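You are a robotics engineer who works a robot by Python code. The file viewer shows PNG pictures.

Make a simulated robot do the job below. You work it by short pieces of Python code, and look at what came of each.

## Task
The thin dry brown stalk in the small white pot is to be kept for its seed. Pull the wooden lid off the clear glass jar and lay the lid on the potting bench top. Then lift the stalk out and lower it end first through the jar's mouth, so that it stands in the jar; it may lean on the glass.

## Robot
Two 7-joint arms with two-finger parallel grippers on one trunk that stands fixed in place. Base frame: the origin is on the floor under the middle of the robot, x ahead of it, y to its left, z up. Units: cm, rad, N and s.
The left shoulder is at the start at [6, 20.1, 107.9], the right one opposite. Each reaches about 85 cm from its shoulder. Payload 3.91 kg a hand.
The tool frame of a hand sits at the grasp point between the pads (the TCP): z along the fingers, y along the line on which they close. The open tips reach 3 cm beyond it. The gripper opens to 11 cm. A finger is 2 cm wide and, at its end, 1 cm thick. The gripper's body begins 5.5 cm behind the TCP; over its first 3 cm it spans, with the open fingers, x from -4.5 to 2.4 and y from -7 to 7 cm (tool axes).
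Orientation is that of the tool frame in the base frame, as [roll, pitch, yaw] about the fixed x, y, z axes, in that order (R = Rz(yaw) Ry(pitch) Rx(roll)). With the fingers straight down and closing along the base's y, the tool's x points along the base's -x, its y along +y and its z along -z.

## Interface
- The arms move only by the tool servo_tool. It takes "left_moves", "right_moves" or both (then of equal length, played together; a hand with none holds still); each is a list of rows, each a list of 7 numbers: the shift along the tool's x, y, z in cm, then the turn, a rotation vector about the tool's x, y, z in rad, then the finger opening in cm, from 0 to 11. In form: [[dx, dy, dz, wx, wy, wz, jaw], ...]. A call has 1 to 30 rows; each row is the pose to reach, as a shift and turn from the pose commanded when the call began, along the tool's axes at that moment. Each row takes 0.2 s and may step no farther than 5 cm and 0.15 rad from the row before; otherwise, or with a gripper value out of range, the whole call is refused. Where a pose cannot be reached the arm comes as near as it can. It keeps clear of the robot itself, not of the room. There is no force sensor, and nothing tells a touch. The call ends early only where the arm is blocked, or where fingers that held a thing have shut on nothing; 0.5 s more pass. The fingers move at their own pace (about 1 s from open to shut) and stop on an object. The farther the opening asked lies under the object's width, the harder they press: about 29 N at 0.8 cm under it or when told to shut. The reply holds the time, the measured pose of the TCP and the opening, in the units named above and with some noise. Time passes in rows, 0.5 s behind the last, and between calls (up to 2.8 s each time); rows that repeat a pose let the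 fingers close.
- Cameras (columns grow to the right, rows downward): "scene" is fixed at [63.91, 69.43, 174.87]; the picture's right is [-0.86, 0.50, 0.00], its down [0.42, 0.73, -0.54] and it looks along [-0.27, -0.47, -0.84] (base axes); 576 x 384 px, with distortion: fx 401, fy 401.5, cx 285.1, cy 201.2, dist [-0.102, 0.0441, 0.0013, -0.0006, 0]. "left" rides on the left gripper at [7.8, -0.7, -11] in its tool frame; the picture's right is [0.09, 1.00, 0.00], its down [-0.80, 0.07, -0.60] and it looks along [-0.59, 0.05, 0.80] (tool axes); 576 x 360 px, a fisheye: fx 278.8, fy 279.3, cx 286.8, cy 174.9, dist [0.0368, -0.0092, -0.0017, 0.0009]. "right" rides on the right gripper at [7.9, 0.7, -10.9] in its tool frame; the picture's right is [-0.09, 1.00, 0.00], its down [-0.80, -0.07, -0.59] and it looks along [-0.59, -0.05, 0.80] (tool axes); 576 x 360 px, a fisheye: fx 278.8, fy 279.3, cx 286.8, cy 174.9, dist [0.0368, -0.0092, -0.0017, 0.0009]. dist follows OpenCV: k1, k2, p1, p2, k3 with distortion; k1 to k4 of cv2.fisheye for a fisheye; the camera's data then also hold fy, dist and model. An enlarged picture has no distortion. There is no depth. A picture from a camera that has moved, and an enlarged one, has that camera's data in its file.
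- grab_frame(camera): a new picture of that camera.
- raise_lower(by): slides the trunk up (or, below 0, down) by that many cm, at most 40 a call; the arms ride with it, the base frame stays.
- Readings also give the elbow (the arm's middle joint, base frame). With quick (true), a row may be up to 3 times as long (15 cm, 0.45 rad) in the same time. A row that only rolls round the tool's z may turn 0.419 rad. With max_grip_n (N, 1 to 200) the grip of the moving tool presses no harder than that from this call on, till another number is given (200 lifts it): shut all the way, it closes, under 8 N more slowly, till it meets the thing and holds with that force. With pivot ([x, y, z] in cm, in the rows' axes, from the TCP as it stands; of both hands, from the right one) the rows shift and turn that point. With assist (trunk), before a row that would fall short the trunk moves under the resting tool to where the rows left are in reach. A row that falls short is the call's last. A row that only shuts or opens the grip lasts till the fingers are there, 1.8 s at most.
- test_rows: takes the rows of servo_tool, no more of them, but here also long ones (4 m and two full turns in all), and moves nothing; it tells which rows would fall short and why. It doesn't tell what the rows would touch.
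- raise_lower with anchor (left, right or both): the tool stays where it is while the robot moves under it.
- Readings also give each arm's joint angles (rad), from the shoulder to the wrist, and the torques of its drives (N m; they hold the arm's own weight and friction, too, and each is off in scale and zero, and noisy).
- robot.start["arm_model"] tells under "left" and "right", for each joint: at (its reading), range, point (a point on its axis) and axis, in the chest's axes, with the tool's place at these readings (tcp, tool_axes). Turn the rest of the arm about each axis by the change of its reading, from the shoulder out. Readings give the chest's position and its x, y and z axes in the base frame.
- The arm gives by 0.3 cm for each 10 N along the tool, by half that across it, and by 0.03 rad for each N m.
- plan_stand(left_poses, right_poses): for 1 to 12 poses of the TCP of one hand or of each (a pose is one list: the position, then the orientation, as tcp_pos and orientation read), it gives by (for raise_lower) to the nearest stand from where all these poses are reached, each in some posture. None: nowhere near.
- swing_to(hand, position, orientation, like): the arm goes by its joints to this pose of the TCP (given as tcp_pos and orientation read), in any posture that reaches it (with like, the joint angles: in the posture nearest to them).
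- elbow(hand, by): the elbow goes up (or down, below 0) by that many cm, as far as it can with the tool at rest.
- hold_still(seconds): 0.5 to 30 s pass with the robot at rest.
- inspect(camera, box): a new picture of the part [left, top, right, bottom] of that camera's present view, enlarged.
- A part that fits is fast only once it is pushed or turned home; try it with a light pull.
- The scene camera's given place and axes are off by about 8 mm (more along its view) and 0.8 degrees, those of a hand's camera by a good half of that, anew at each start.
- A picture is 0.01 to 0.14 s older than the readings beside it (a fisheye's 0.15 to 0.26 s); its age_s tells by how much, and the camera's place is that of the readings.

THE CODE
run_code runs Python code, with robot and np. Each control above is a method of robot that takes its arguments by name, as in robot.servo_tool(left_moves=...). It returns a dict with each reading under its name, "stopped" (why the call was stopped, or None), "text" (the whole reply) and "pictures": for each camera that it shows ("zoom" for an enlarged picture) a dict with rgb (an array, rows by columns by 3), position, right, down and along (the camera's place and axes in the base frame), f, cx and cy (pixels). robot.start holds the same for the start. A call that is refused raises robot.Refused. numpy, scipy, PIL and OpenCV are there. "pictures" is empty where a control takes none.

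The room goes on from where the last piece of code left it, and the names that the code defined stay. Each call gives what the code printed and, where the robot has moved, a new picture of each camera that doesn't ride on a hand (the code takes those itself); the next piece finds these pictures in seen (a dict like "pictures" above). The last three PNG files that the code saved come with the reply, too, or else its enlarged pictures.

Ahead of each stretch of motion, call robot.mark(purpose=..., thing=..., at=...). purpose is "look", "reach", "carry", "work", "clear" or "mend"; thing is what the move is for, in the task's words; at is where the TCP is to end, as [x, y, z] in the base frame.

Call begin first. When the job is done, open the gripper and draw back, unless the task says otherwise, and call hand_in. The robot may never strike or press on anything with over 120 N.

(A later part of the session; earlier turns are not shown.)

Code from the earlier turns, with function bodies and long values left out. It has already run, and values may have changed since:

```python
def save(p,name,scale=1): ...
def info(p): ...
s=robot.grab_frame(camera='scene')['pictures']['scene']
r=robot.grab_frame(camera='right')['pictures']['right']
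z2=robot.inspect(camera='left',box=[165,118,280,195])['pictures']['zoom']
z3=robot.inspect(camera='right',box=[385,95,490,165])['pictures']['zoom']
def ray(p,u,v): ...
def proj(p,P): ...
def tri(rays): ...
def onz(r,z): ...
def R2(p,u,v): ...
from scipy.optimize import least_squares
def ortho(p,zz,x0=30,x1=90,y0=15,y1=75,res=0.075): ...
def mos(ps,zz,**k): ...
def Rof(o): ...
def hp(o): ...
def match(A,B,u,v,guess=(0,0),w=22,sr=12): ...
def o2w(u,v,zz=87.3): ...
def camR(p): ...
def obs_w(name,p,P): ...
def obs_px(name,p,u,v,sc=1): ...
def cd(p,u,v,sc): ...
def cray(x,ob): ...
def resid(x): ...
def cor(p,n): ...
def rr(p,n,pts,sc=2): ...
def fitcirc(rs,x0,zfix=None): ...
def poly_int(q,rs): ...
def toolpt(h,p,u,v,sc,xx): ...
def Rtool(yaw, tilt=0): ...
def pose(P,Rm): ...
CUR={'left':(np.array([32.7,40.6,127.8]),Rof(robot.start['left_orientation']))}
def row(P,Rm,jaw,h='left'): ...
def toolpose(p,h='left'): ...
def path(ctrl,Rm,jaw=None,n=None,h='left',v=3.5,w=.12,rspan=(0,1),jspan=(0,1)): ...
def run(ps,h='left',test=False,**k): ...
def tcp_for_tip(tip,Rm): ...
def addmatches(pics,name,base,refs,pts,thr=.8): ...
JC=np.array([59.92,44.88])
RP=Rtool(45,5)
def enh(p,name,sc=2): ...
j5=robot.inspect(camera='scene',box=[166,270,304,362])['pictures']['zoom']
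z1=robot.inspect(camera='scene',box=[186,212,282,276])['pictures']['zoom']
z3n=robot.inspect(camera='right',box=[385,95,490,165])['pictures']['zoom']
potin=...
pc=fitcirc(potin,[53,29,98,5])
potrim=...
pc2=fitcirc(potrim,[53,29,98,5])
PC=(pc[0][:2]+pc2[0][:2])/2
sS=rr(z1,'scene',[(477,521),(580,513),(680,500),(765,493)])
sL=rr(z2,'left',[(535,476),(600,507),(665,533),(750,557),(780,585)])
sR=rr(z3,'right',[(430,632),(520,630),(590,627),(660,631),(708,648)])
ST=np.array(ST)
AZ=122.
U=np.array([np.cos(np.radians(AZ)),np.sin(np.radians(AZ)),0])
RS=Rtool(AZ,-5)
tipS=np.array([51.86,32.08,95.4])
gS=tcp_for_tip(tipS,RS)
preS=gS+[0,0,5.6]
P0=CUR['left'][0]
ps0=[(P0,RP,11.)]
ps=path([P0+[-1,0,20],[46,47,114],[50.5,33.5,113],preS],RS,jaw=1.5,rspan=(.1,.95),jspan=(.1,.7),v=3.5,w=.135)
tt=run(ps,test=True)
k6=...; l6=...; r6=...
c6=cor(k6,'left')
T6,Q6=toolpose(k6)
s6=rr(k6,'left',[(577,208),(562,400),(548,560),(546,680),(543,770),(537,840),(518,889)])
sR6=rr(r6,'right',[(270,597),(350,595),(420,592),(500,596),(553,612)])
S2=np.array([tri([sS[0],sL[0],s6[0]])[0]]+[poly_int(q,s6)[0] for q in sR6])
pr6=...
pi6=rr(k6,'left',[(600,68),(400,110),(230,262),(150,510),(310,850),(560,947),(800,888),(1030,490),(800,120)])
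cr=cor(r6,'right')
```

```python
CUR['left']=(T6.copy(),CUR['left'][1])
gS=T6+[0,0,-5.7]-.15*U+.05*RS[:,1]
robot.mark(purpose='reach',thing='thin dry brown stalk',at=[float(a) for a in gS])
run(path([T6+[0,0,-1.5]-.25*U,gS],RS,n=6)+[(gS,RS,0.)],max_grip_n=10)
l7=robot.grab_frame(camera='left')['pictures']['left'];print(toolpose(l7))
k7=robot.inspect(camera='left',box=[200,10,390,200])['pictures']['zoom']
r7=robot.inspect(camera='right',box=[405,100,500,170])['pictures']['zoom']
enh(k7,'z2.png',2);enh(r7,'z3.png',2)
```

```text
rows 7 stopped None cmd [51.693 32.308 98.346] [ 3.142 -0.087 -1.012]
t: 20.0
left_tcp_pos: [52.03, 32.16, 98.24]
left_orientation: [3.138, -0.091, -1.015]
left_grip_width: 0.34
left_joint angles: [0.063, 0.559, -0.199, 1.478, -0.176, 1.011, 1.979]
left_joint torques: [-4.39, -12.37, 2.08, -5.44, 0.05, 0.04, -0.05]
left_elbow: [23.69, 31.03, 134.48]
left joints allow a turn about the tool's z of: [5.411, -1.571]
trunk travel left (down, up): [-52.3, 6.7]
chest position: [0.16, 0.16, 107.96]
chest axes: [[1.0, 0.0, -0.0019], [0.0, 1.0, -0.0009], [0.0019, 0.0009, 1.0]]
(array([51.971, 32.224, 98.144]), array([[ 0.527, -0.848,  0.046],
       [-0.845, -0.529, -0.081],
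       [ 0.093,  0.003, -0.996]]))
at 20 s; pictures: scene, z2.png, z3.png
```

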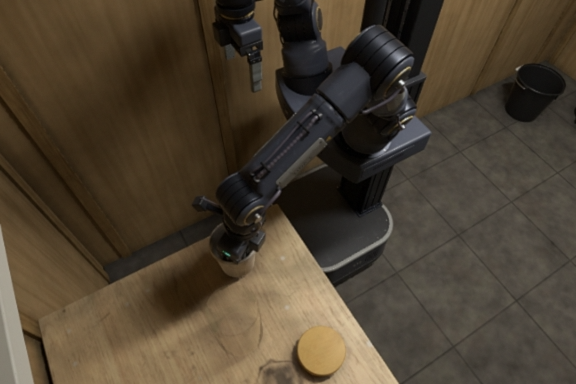

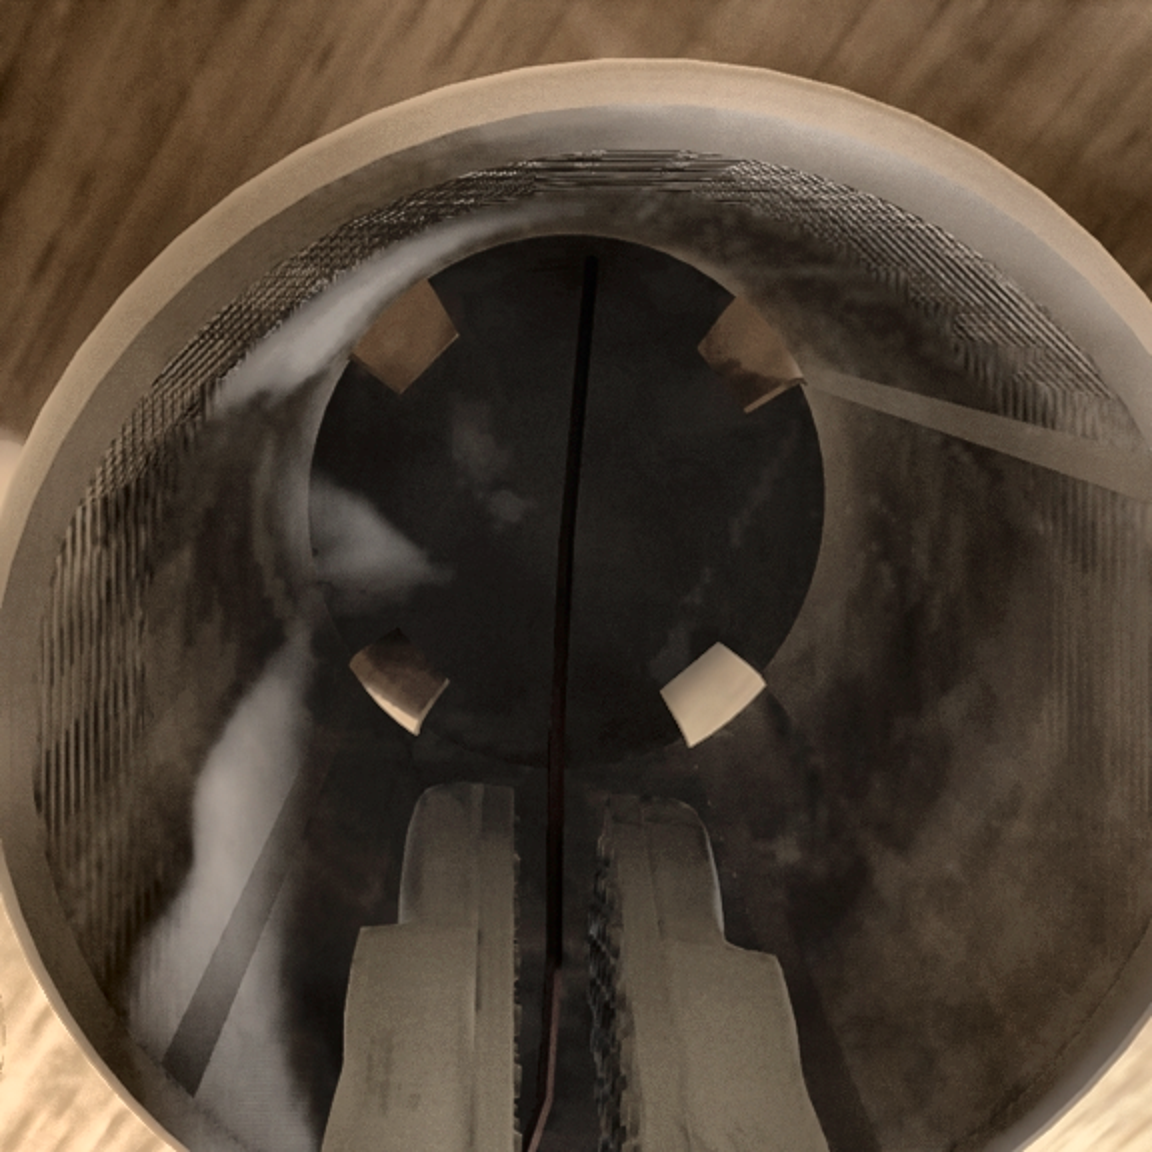

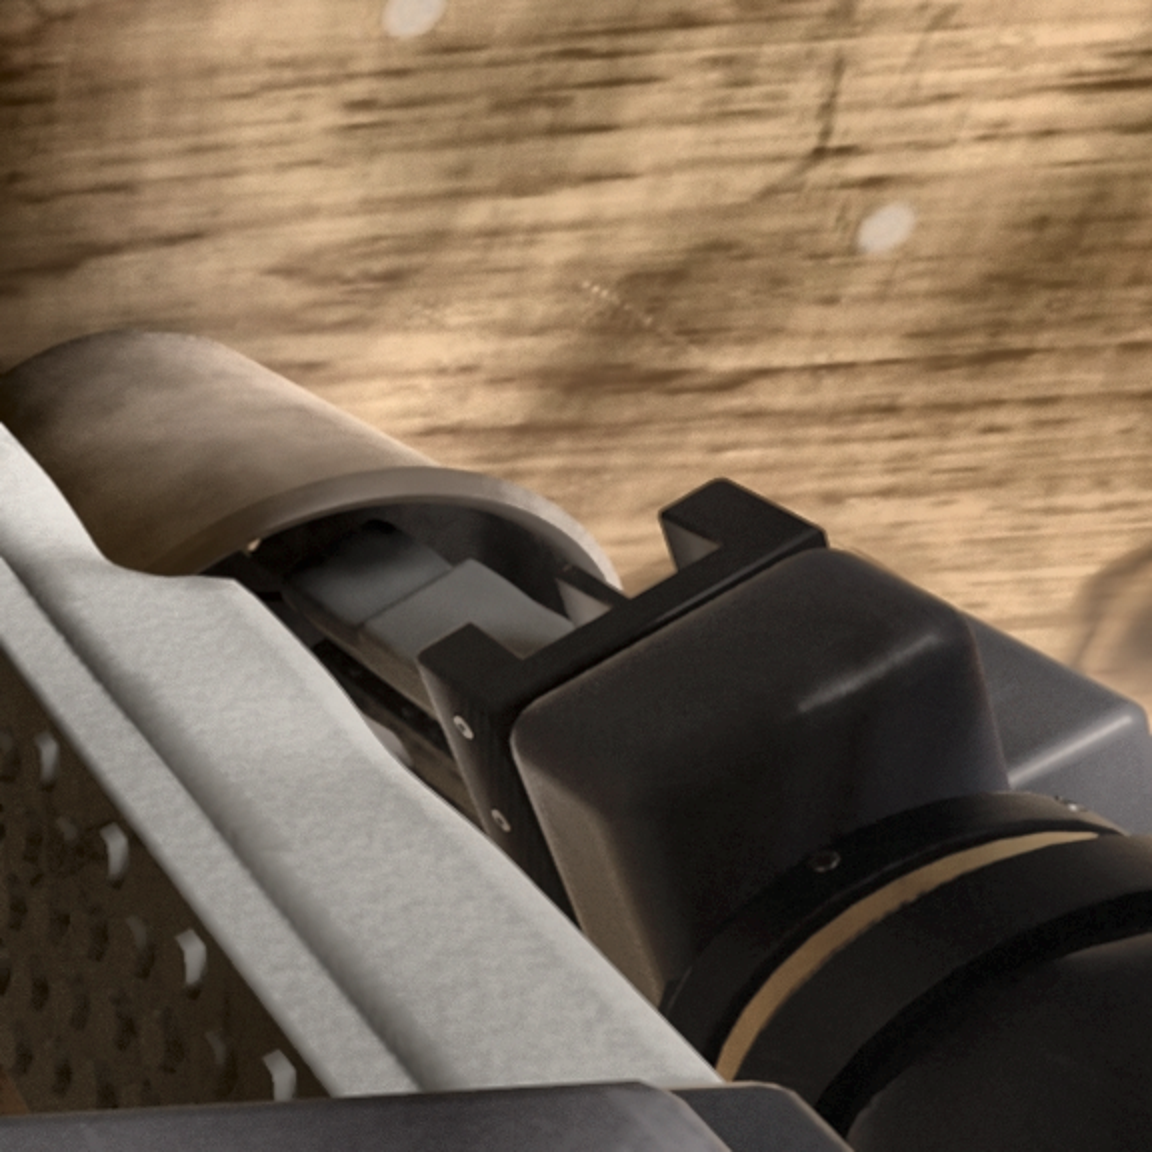

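```python
k7=robot.inspect(camera='left',box=[200,10,390,200])['pictures']['zoom']
T7,Q7=toolpose(k7);print(T7)
for P in S2: print('tool',Q7.T@(P-T7))
enh(k7,'z2.png',2)
```

```text
[51.971 32.224 98.144]
tool [ 4.93   0.41  10.309]
tool [0.872 0.139 4.255]
tool [-0.02   0.187  2.996]
tool [-0.791  0.208  2.   ]
tool [-1.534  0.177  0.816]
tool [-1.91  -0.065  0.017]
at 20 s; pictures: z2.png
```

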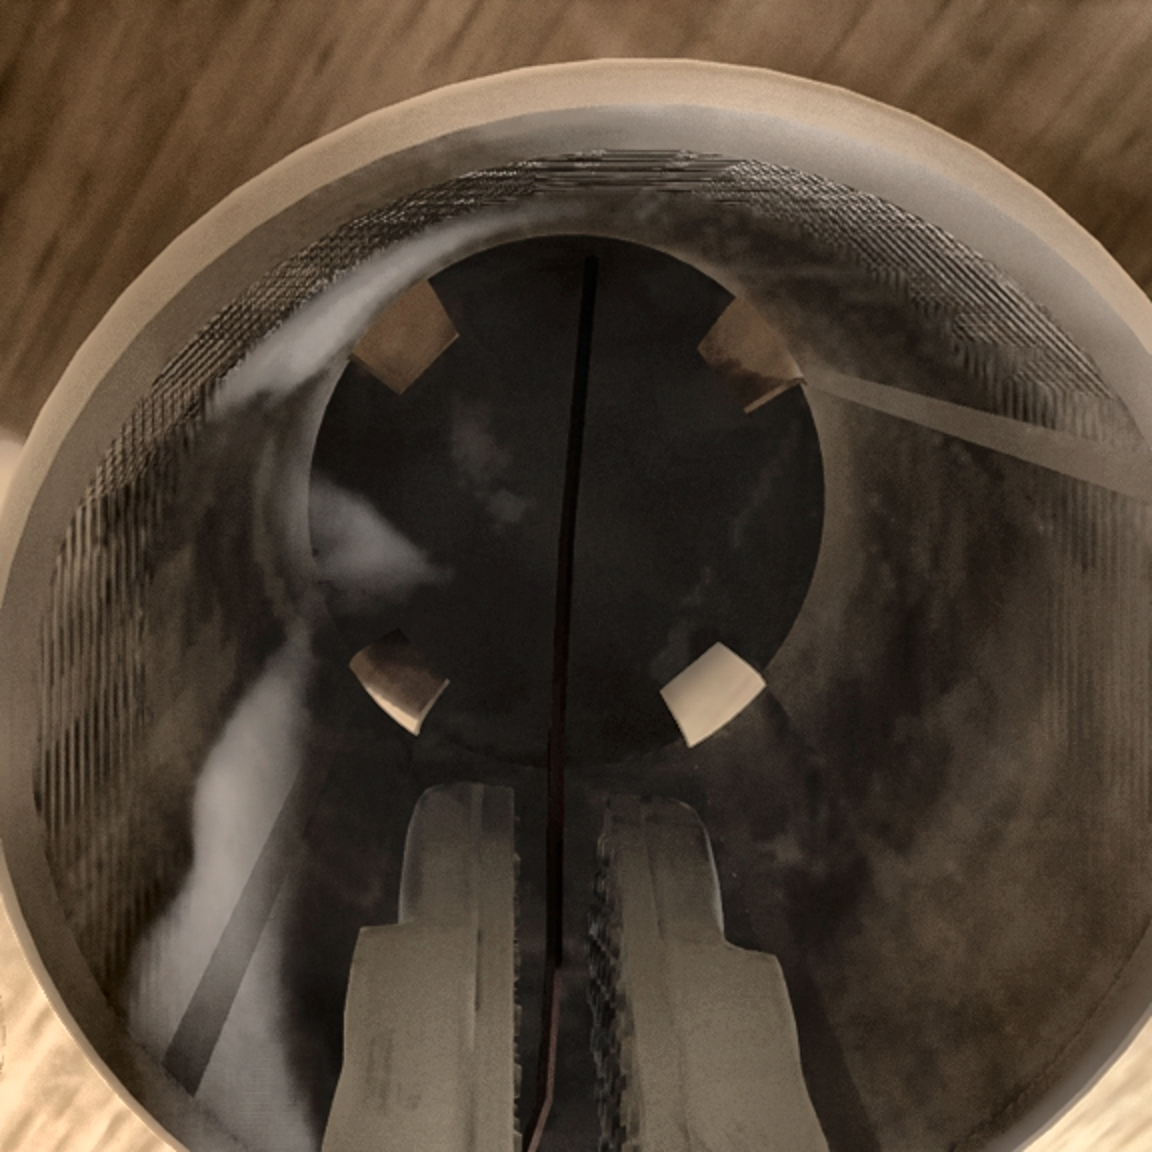

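```python
FOOT=np.array([4.93,.3,10.3]);TOP=np.array([-1.91,-.2,0.0])
R1=Rtool(105,12)
lift=gS+[.6,0,15]
ps=[(gS,RS,0.)]+path([gS+[0,0,8],lift],R1,rspan=(.2,1),v=2.2)
for P,Rm,j in ps:
    f=P+Rm@FOOT;print(P,'foot',f,'radial',np.linalg.norm(f[:2]-[52.95,29.94]).round(2))
tt=run(ps,test=True);print(tt)
if 'every row' in tt:
    robot.mark(purpose='carry',thing='thin dry brown stalk',at=[float(a) for a in lift])
    run(ps)
    l8=robot.grab_frame(camera='left')['pictures']['left'];print(toolpose(l8))
    k8=robot.inspect(camera='left',box=[200,10,390,200])['pictures']['zoom']
    T8,Q8=toolpose(l8)
    def boxfor(n,base,pts,m=12):
        uv=proj(cor(base,n),pts);return [int(uv[:,0].min()-m),int(uv[:,1].min()-m),int(uv[:,0].max()+m),int(uv[:,1].max()+m)]
    pts=[T8+Q8@FOOT,T8+Q8@TOP,T8]
    r8=robot.inspect(camera='right',box=boxfor('right',r,pts))['pictures']['zoom']
    s8=robot.inspect(camera='scene',box=boxfor('scene',s,pts,22))['pictures']['zoom']
    enh(k8,'z1.png',2);enh(r8,'z2.png',2);enh(s8,'z3.png',2)
```

```text
[51.693 32.308 98.346] foot [54.517 27.223 88.515] radial 3.14
[51.694 32.308 98.747] foot [54.518 27.223 88.916] radial 3.14
[51.699 32.308 99.948] foot [54.523 27.223 90.117] radial 3.14
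[ 51.723  32.308 101.85 ] foot [54.436 27.301 91.948] radial 3.03
[ 51.768  32.308 103.852] foot [54.044 27.636 93.68 ] radial 2.55
[ 51.834  32.308 105.853] foot [53.686 28.003 95.436] radial 2.07
[ 51.922  32.308 107.853] foot [53.365 28.401 97.216] radial 1.59
[ 52.035  32.308 109.852] foot [53.084 28.829 99.022] radial 1.12
[ 52.165  32.308 111.75 ] foot [ 52.856  29.26  100.763] radial 0.69
[ 52.26   32.308 112.947] foot [ 52.734  29.544 101.874] radial 0.45
[ 52.293  32.308 113.346] foot [ 52.697  29.641 102.246] radial 0.39
every row is in reach
rows 11 stopped None cmd [ 52.293  32.308 113.346] [ 3.142  0.209 -1.309]
t: 22.6
left_tcp_pos: [52.46, 32.35, 113.5]
left_orientation: [3.139, 0.204, -1.305]
left_grip_width: 0.29
left_joint angles: [-0.164, 0.511, -0.227, 1.154, -0.438, 1.531, 1.836]
left_joint torques: [-4.01, -11.29, 1.78, -6.24, -0.24, 0.11, -0.04]
left_elbow: [22.47, 27.9, 136.67]
left joints allow a turn about the tool's z of: [5.061, -1.222]
trunk travel left (down, up): [-52.3, 6.7]
chest position: [0.16, 0.14, 107.95]
chest axes: [[1.0, 0.0, -0.0019], [0.0, 1.0, -0.0008], [0.0019, 0.0008, 1.0]]
(array([ 52.546,  32.258, 113.438]), array([[ 0.255, -0.965, -0.052],
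       [-0.946, -0.261,  0.195],
       [-0.202, -0.   , -0.979]]))
at 23 s; pictures: scene, z1.png, z2.png, z3.png
```

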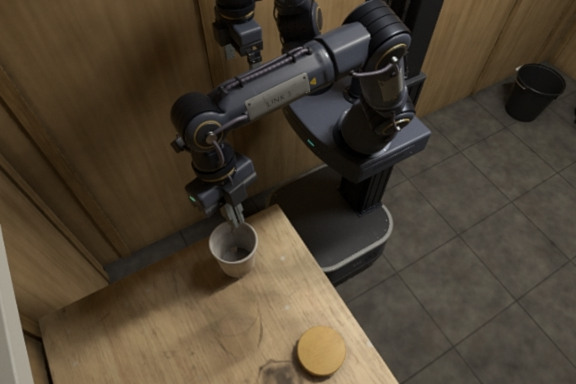

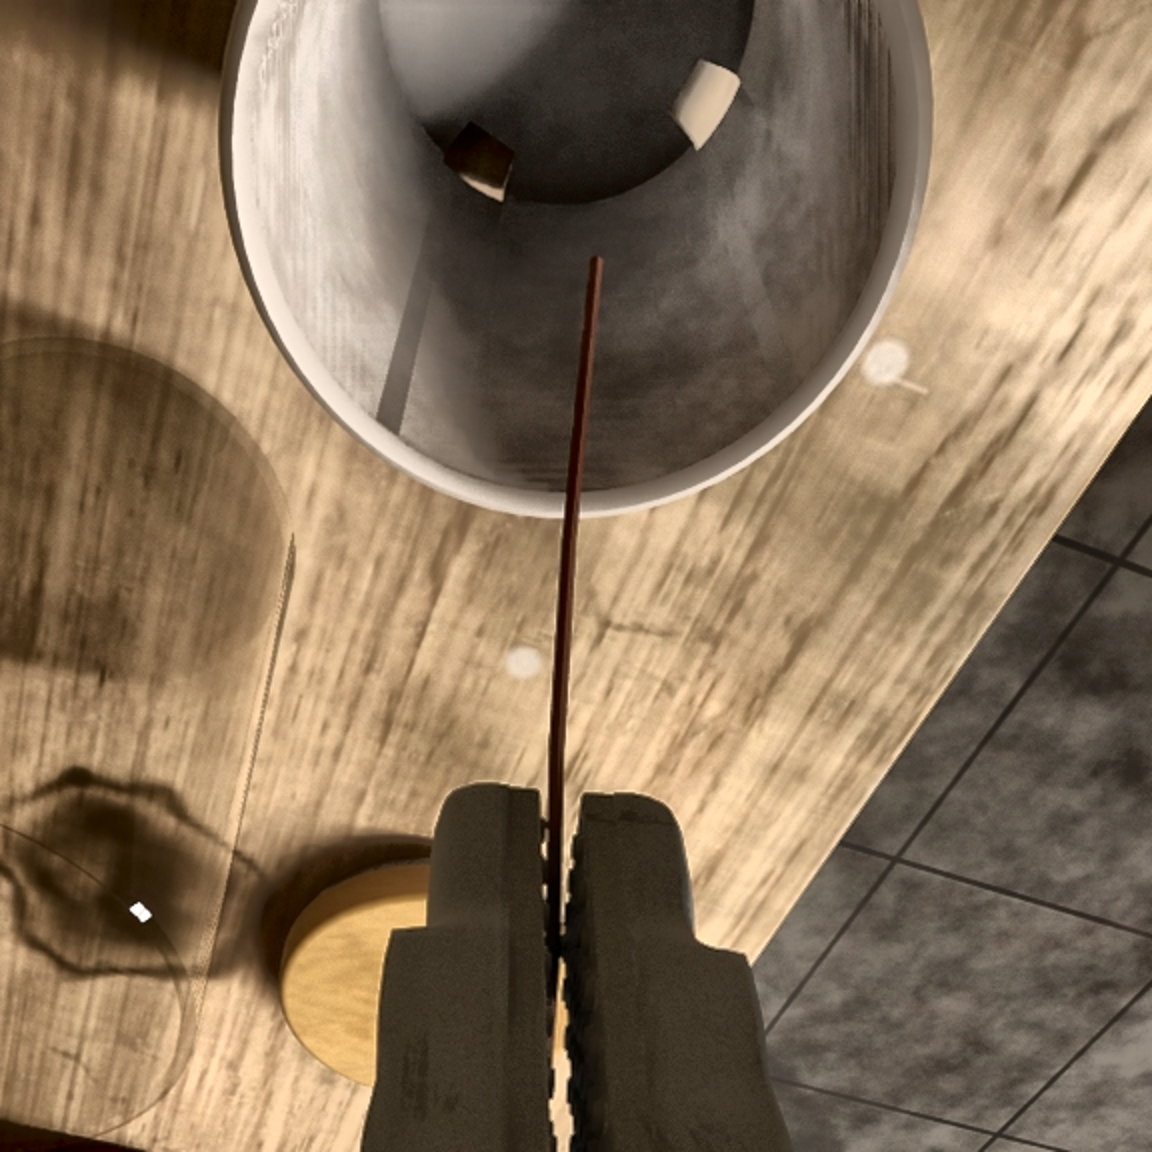

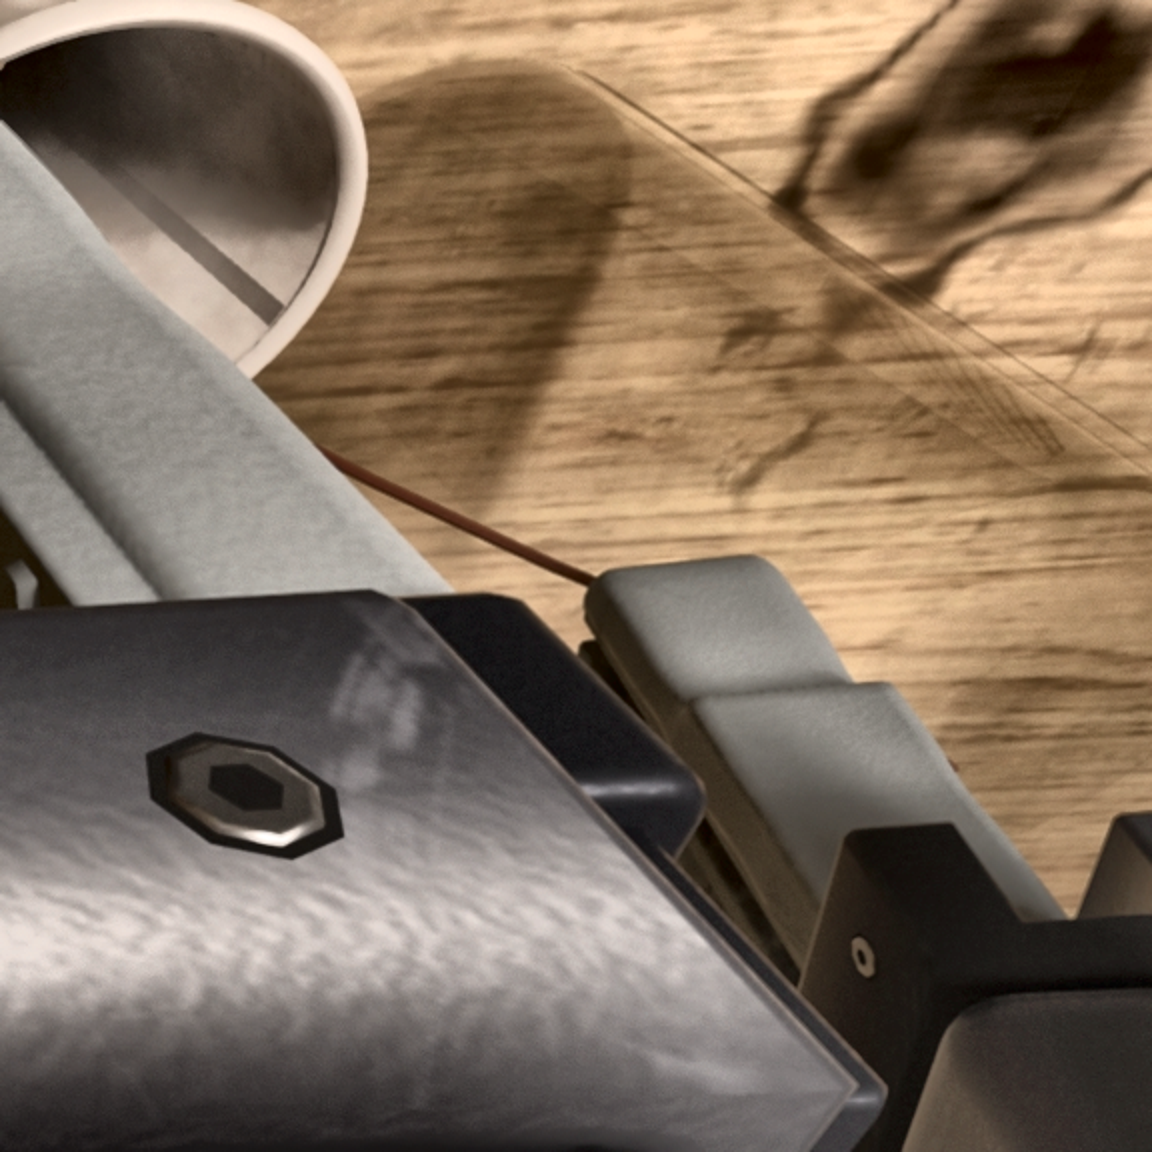

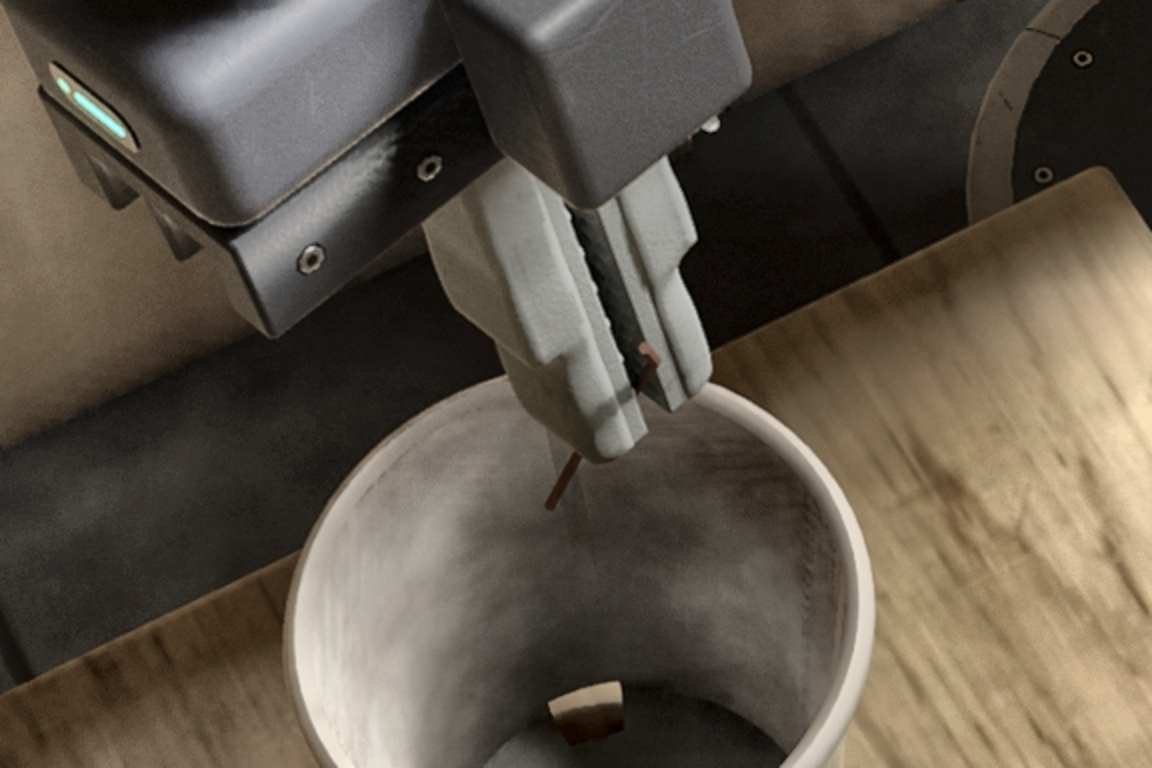

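```python
ft=tri(rr(k8,'left',[(597,260)])+rr(s8,'scene',[(550,507)]));print('foot',ft,Q8.T@(ft[0]-T8))
print('body edge',[toolpt('left',l6,u,v,2,2.34) for u,v in [(252,439),(590,466),(930,473)]])
JC=np.array([59.95,44.92])
CUR['left']=(CUR['left'][0]+[.2,-.03,0],CUR['left'][1])
YJ=65
XD=Rtool(YJ)[:,0]
RO=Rtool(YJ,20)
def tcp_for_foot(f,Rm): return np.array(f,float)-Rm@FOOT
FOOT=np.array([4.93,.35,10.3])
ent=tcp_for_foot([*JC,102.5],RO)
P0=CUR['left'][0]
ps=path([P0+[0,0,7],[55,37,122],ent+[0,0,9],ent+[0,0,5],ent],RO,rspan=(0,.65),v=2.4,w=.1)
ok=True
for P,Rm,j in ps:
    f=P+Rm@FOOT;rad=np.linalg.norm(f[:2]-JC);print(P,'foot',f,'radial',rad.round(2))
    if 2.5<rad<7.5 and f[2]<106: ok=False
tt=run(ps,test=True);print(tt,ok)
RJ=Rtool(YJ,12);fin=tcp_for_foot(np.r_[JC,88.85]+.5*XD,RJ)
if 'every row' in tt and ok:
    robot.mark(purpose='carry',thing='thin dry brown stalk',at=[float(a) for a in fin])
    run(ps)
    l9=robot.grab_frame(camera='left')['pictures']['left'];T9,Q9=toolpose(l9);print(T9)
    k9=robot.inspect(camera='left',box=[180,0,410,200])['pictures']['zoom']
    r9=robot.inspect(camera='right',box=[450,125,550,245])['pictures']['zoom']
    s9=robot.inspect(camera='scene',box=[166,270,304,362])['pictures']['zoom']
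    enh(k9,'z1.png',2);enh(r9,'z2.png',2);enh(s9,'z3.png',2)
```

```text
foot (array([ 52.89,  29.59, 102.15]), [0.09, 0.09]) [ 4.886  0.368 10.519]
body edge [array([ 2.34 , -5.357, -5.608]), array([ 2.34 , -0.314, -5.556]), array([ 2.34 ,  5.365, -5.626])]
[ 52.495  32.282 113.641] foot [ 52.82   29.626 102.534] radial 16.87
[ 52.525  32.337 114.523] foot [ 52.757  29.757 103.396] radial 16.78
[ 52.676  32.612 115.961] foot [ 52.761  30.167 104.802] radial 16.41
[ 53.145  33.439 117.762] foot [ 53.04   31.195 106.56 ] radial 15.37
[ 53.96   34.839 119.253] foot [ 53.672  32.832 108.01 ] radial 13.62
[ 54.969  36.534 120.241] foot [ 54.521  34.781 108.96 ] radial 11.5
[ 56.076  38.359 120.809] foot [ 55.493  36.875 109.496] radial 9.2
[ 57.23   40.233 121.001] foot [ 56.538  39.029 109.662] radial 6.81
[ 58.393  42.096 120.782] foot [ 57.619  41.183 109.421] radial 4.4
[ 59.491  43.836 119.999] foot [ 58.705  42.978 108.634] radial 2.31
[ 60.32   45.134 118.445] foot [ 59.534  44.276 107.08 ] radial 0.77
[ 60.665  45.668 116.513] foot [ 59.879  44.81  105.148] radial 0.13
[ 60.73   45.769 115.044] foot [ 59.944  44.911 103.679] radial 0.01
[ 60.736  45.778 114.16 ] foot [ 59.95   44.92  102.795] radial 0.0
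[ 60.736  45.778 113.865] foot [ 59.95  44.92 102.5 ] radial 0.0
every row is in reach True
rows 15 stopped None cmd [ 60.736  45.778 113.865] [ 3.142  0.349 -2.007]
t: 25.9
left_tcp_pos: [60.61, 45.72, 113.84]
left_orientation: [-3.141, 0.351, -2.003]
left_grip_width: 0.29
left_joint angles: [0.113, 0.682, -0.157, 0.764, -0.513, 1.393, 0.902]
left_joint torques: [-5.6, -14.99, 1.28, -6.37, -0.37, -0.26, -0.01]
left_elbow: [27.15, 31.44, 131.9]
left joints allow a turn about the tool's z of: [4.014, -2.269]
trunk travel left (down, up): [-52.3, 6.7]
chest position: [0.18, 0.17, 107.95]
chest axes: [[1.0, 0.0, -0.0021], [0.0, 1.0, -0.0011], [0.0021, 0.0011, 1.0]]
[ 60.643  45.752 113.622]
at 26 s; pictures: scene, z1.png, z2.png, z3.png
```

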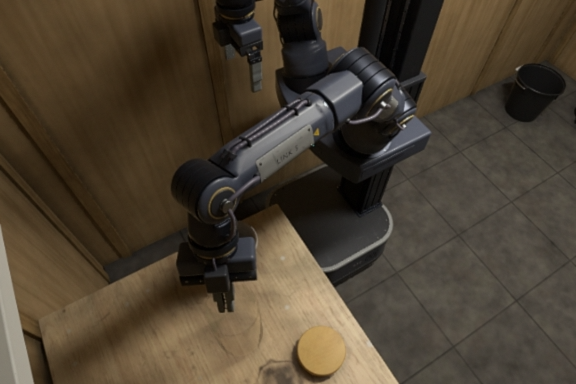

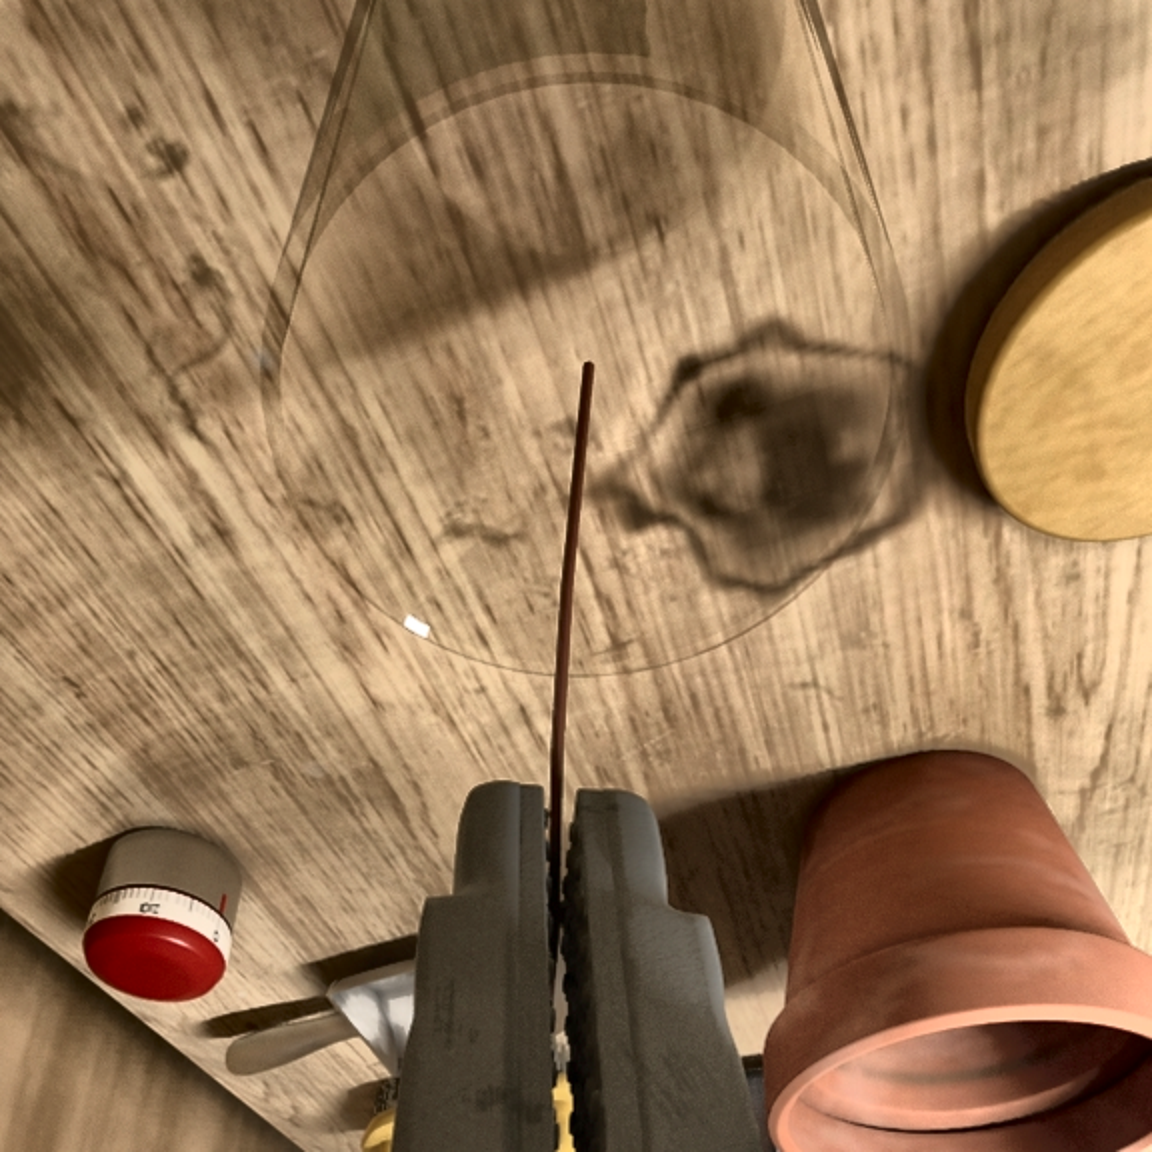

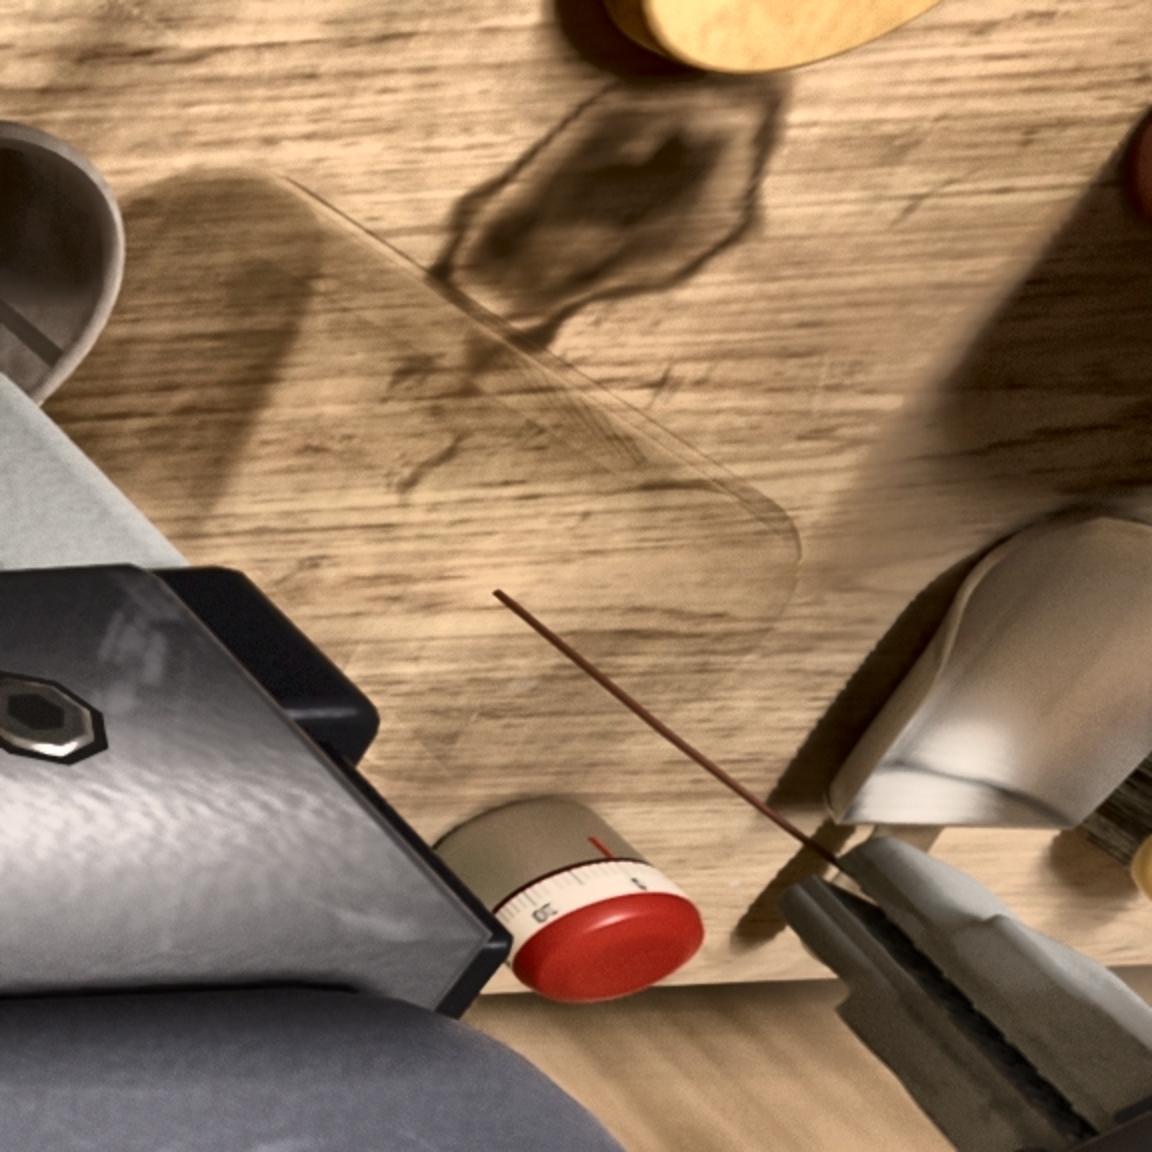

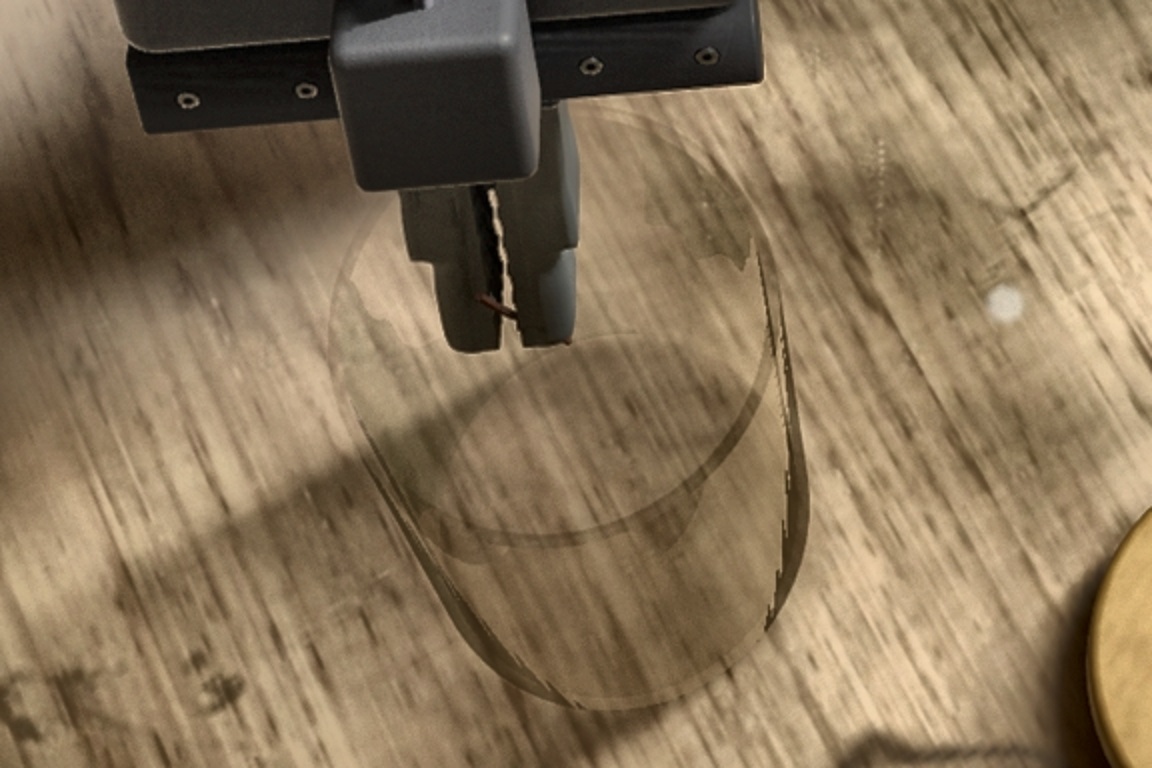

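```python
ft=tri(rr(k9,'left',[(588,364)])+rr(r9,'right',[(497,594)])+rr(s9,'scene',[(568,342)]));print('foot',ft,Q9.T@(ft[0]-T9))
ri=rr(k9,'left',[(590,84),(440,120),(340,210),(283,360),(740,120),(840,220),(889,390)])
ro=rr(k9,'left',[(600,53),(430,93),(260,370),(580,677),(450,648),(720,645),(910,370)])
def fitR(rs,Rr):
    so=least_squares(lambda c:[np.linalg.norm(onz(q,c[2])[:2]-c[:2])-Rr for q in rs],[60,45,104.4]);return so.x,np.abs(so.fun).max()
print(fitR(ri,4.63),fitR(ro,4.93),fitcirc(ro,[60,45,104.45,5],104.45))
print(fitcirc(ro+rr(j5,'scene',[(328,350),(370,220),(470,128),(540,108),(540,549),(450,531),(660,513),(740,440),(765,240)]),[60,45,104.45,5]))
FOOT=np.array([4.9,.37,10.4])
RJ=Rtool(YJ,12);fin=tcp_for_foot(np.r_[JC,88.8]+.5*XD,RJ)
print(fin,'body edge',fin+RJ@[2.4,0,-5.5],'top',fin+RJ@TOP,np.linalg.norm((fin+RJ@TOP)[:2]-JC))
for y in (-1,1):
    print([np.linalg.norm((fin+RJ@np.array(c))[:2]-JC).round(2) for c in ([-1,y*1.75,3],[-1,y*2.3,.3],[-1,y*2.4,-5])])
```

```text
foot (array([ 59.88,  44.79, 102.42]), [0.07, 0.07, 0.12]) [ 4.936  0.3   10.126]
(array([ 60.085,  44.878, 104.123]), np.float64(0.05122544272825902)) (array([ 60.068,  44.849, 104.134]), np.float64(0.04512658180284035)) (array([ 60.006,  44.665, 103.967,   4.838]), np.float64(0.04419282476023856))
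(array([ 59.975,  44.846, 104.163,   4.936]), np.float64(0.1053909800548567))
[61.186 46.695 99.992] body edge [ 59.71   43.531 104.872] top [ 62.157  48.303 100.389] 4.039322940058732
[np.float64(4.29), np.float64(4.15), np.float64(3.46)]
[np.float64(3.98), np.float64(3.71), np.float64(2.9)]
at 26 s; pictures: none, as the robot has not moved
```

```python
JC=np.array([60.03,44.88])
fin=tcp_for_foot(np.r_[JC,88.65]+.55*XD+.15*RJ[:,1],RJ)
ps=path([fin+[0,0,3]+.3*XD,fin+[0,0,.25]],RJ,rspan=(0,.85),v=1.8)+[(fin,RJ,0.)]
tt=run(ps,test=True);print(tt)
if 'every row' in tt:
    robot.mark(purpose='carry',thing='thin dry brown stalk',at=[float(a) for a in fin])
    run(ps)
    l10=robot.grab_frame(camera='left')['pictures']['left'];T10,Q10=toolpose(l10);print(T10)
    k10=robot.inspect(camera='left',box=[140,0,450,250])['pictures']['zoom']
    r10=robot.inspect(camera='right',box=[450,125,550,245])['pictures']['zoom']
    s10=robot.inspect(camera='scene',box=[166,270,304,362])['pictures']['zoom']
    enh(k10,'z1.png',2);enh(r10,'z2.png',2);enh(s10,'z3.png',2)
```

```text
every row is in reach
rows 12 stopped None cmd [61.109 46.673 99.842] [ 3.142  0.209 -2.007]
t: 28.6
left_tcp_pos: [61.07, 46.54, 99.71]
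left_orientation: [-3.135, 0.209, -2.009]
left_grip_width: 0.29
left_joint angles: [0.272, 0.82, -0.089, 0.878, -0.438, 1.197, 0.902]
left_joint torques: [-5.7, -17.44, 1.47, -5.81, -0.31, -0.22, 0.01]
left_elbow: [29.62, 34.3, 127.21]
left joints allow a turn about the tool's z of: [4.014, -2.269]
trunk travel left (down, up): [-52.3, 6.7]
chest position: [0.19, 0.18, 107.88]
chest axes: [[1.0, 0.0, -0.0022], [0.0, 1.0, -0.0011], [0.0022, 0.0011, 1.0]]
[61.197 46.657 99.653]
at 29 s; pictures: scene, z1.png, z2.png, z3.png
```

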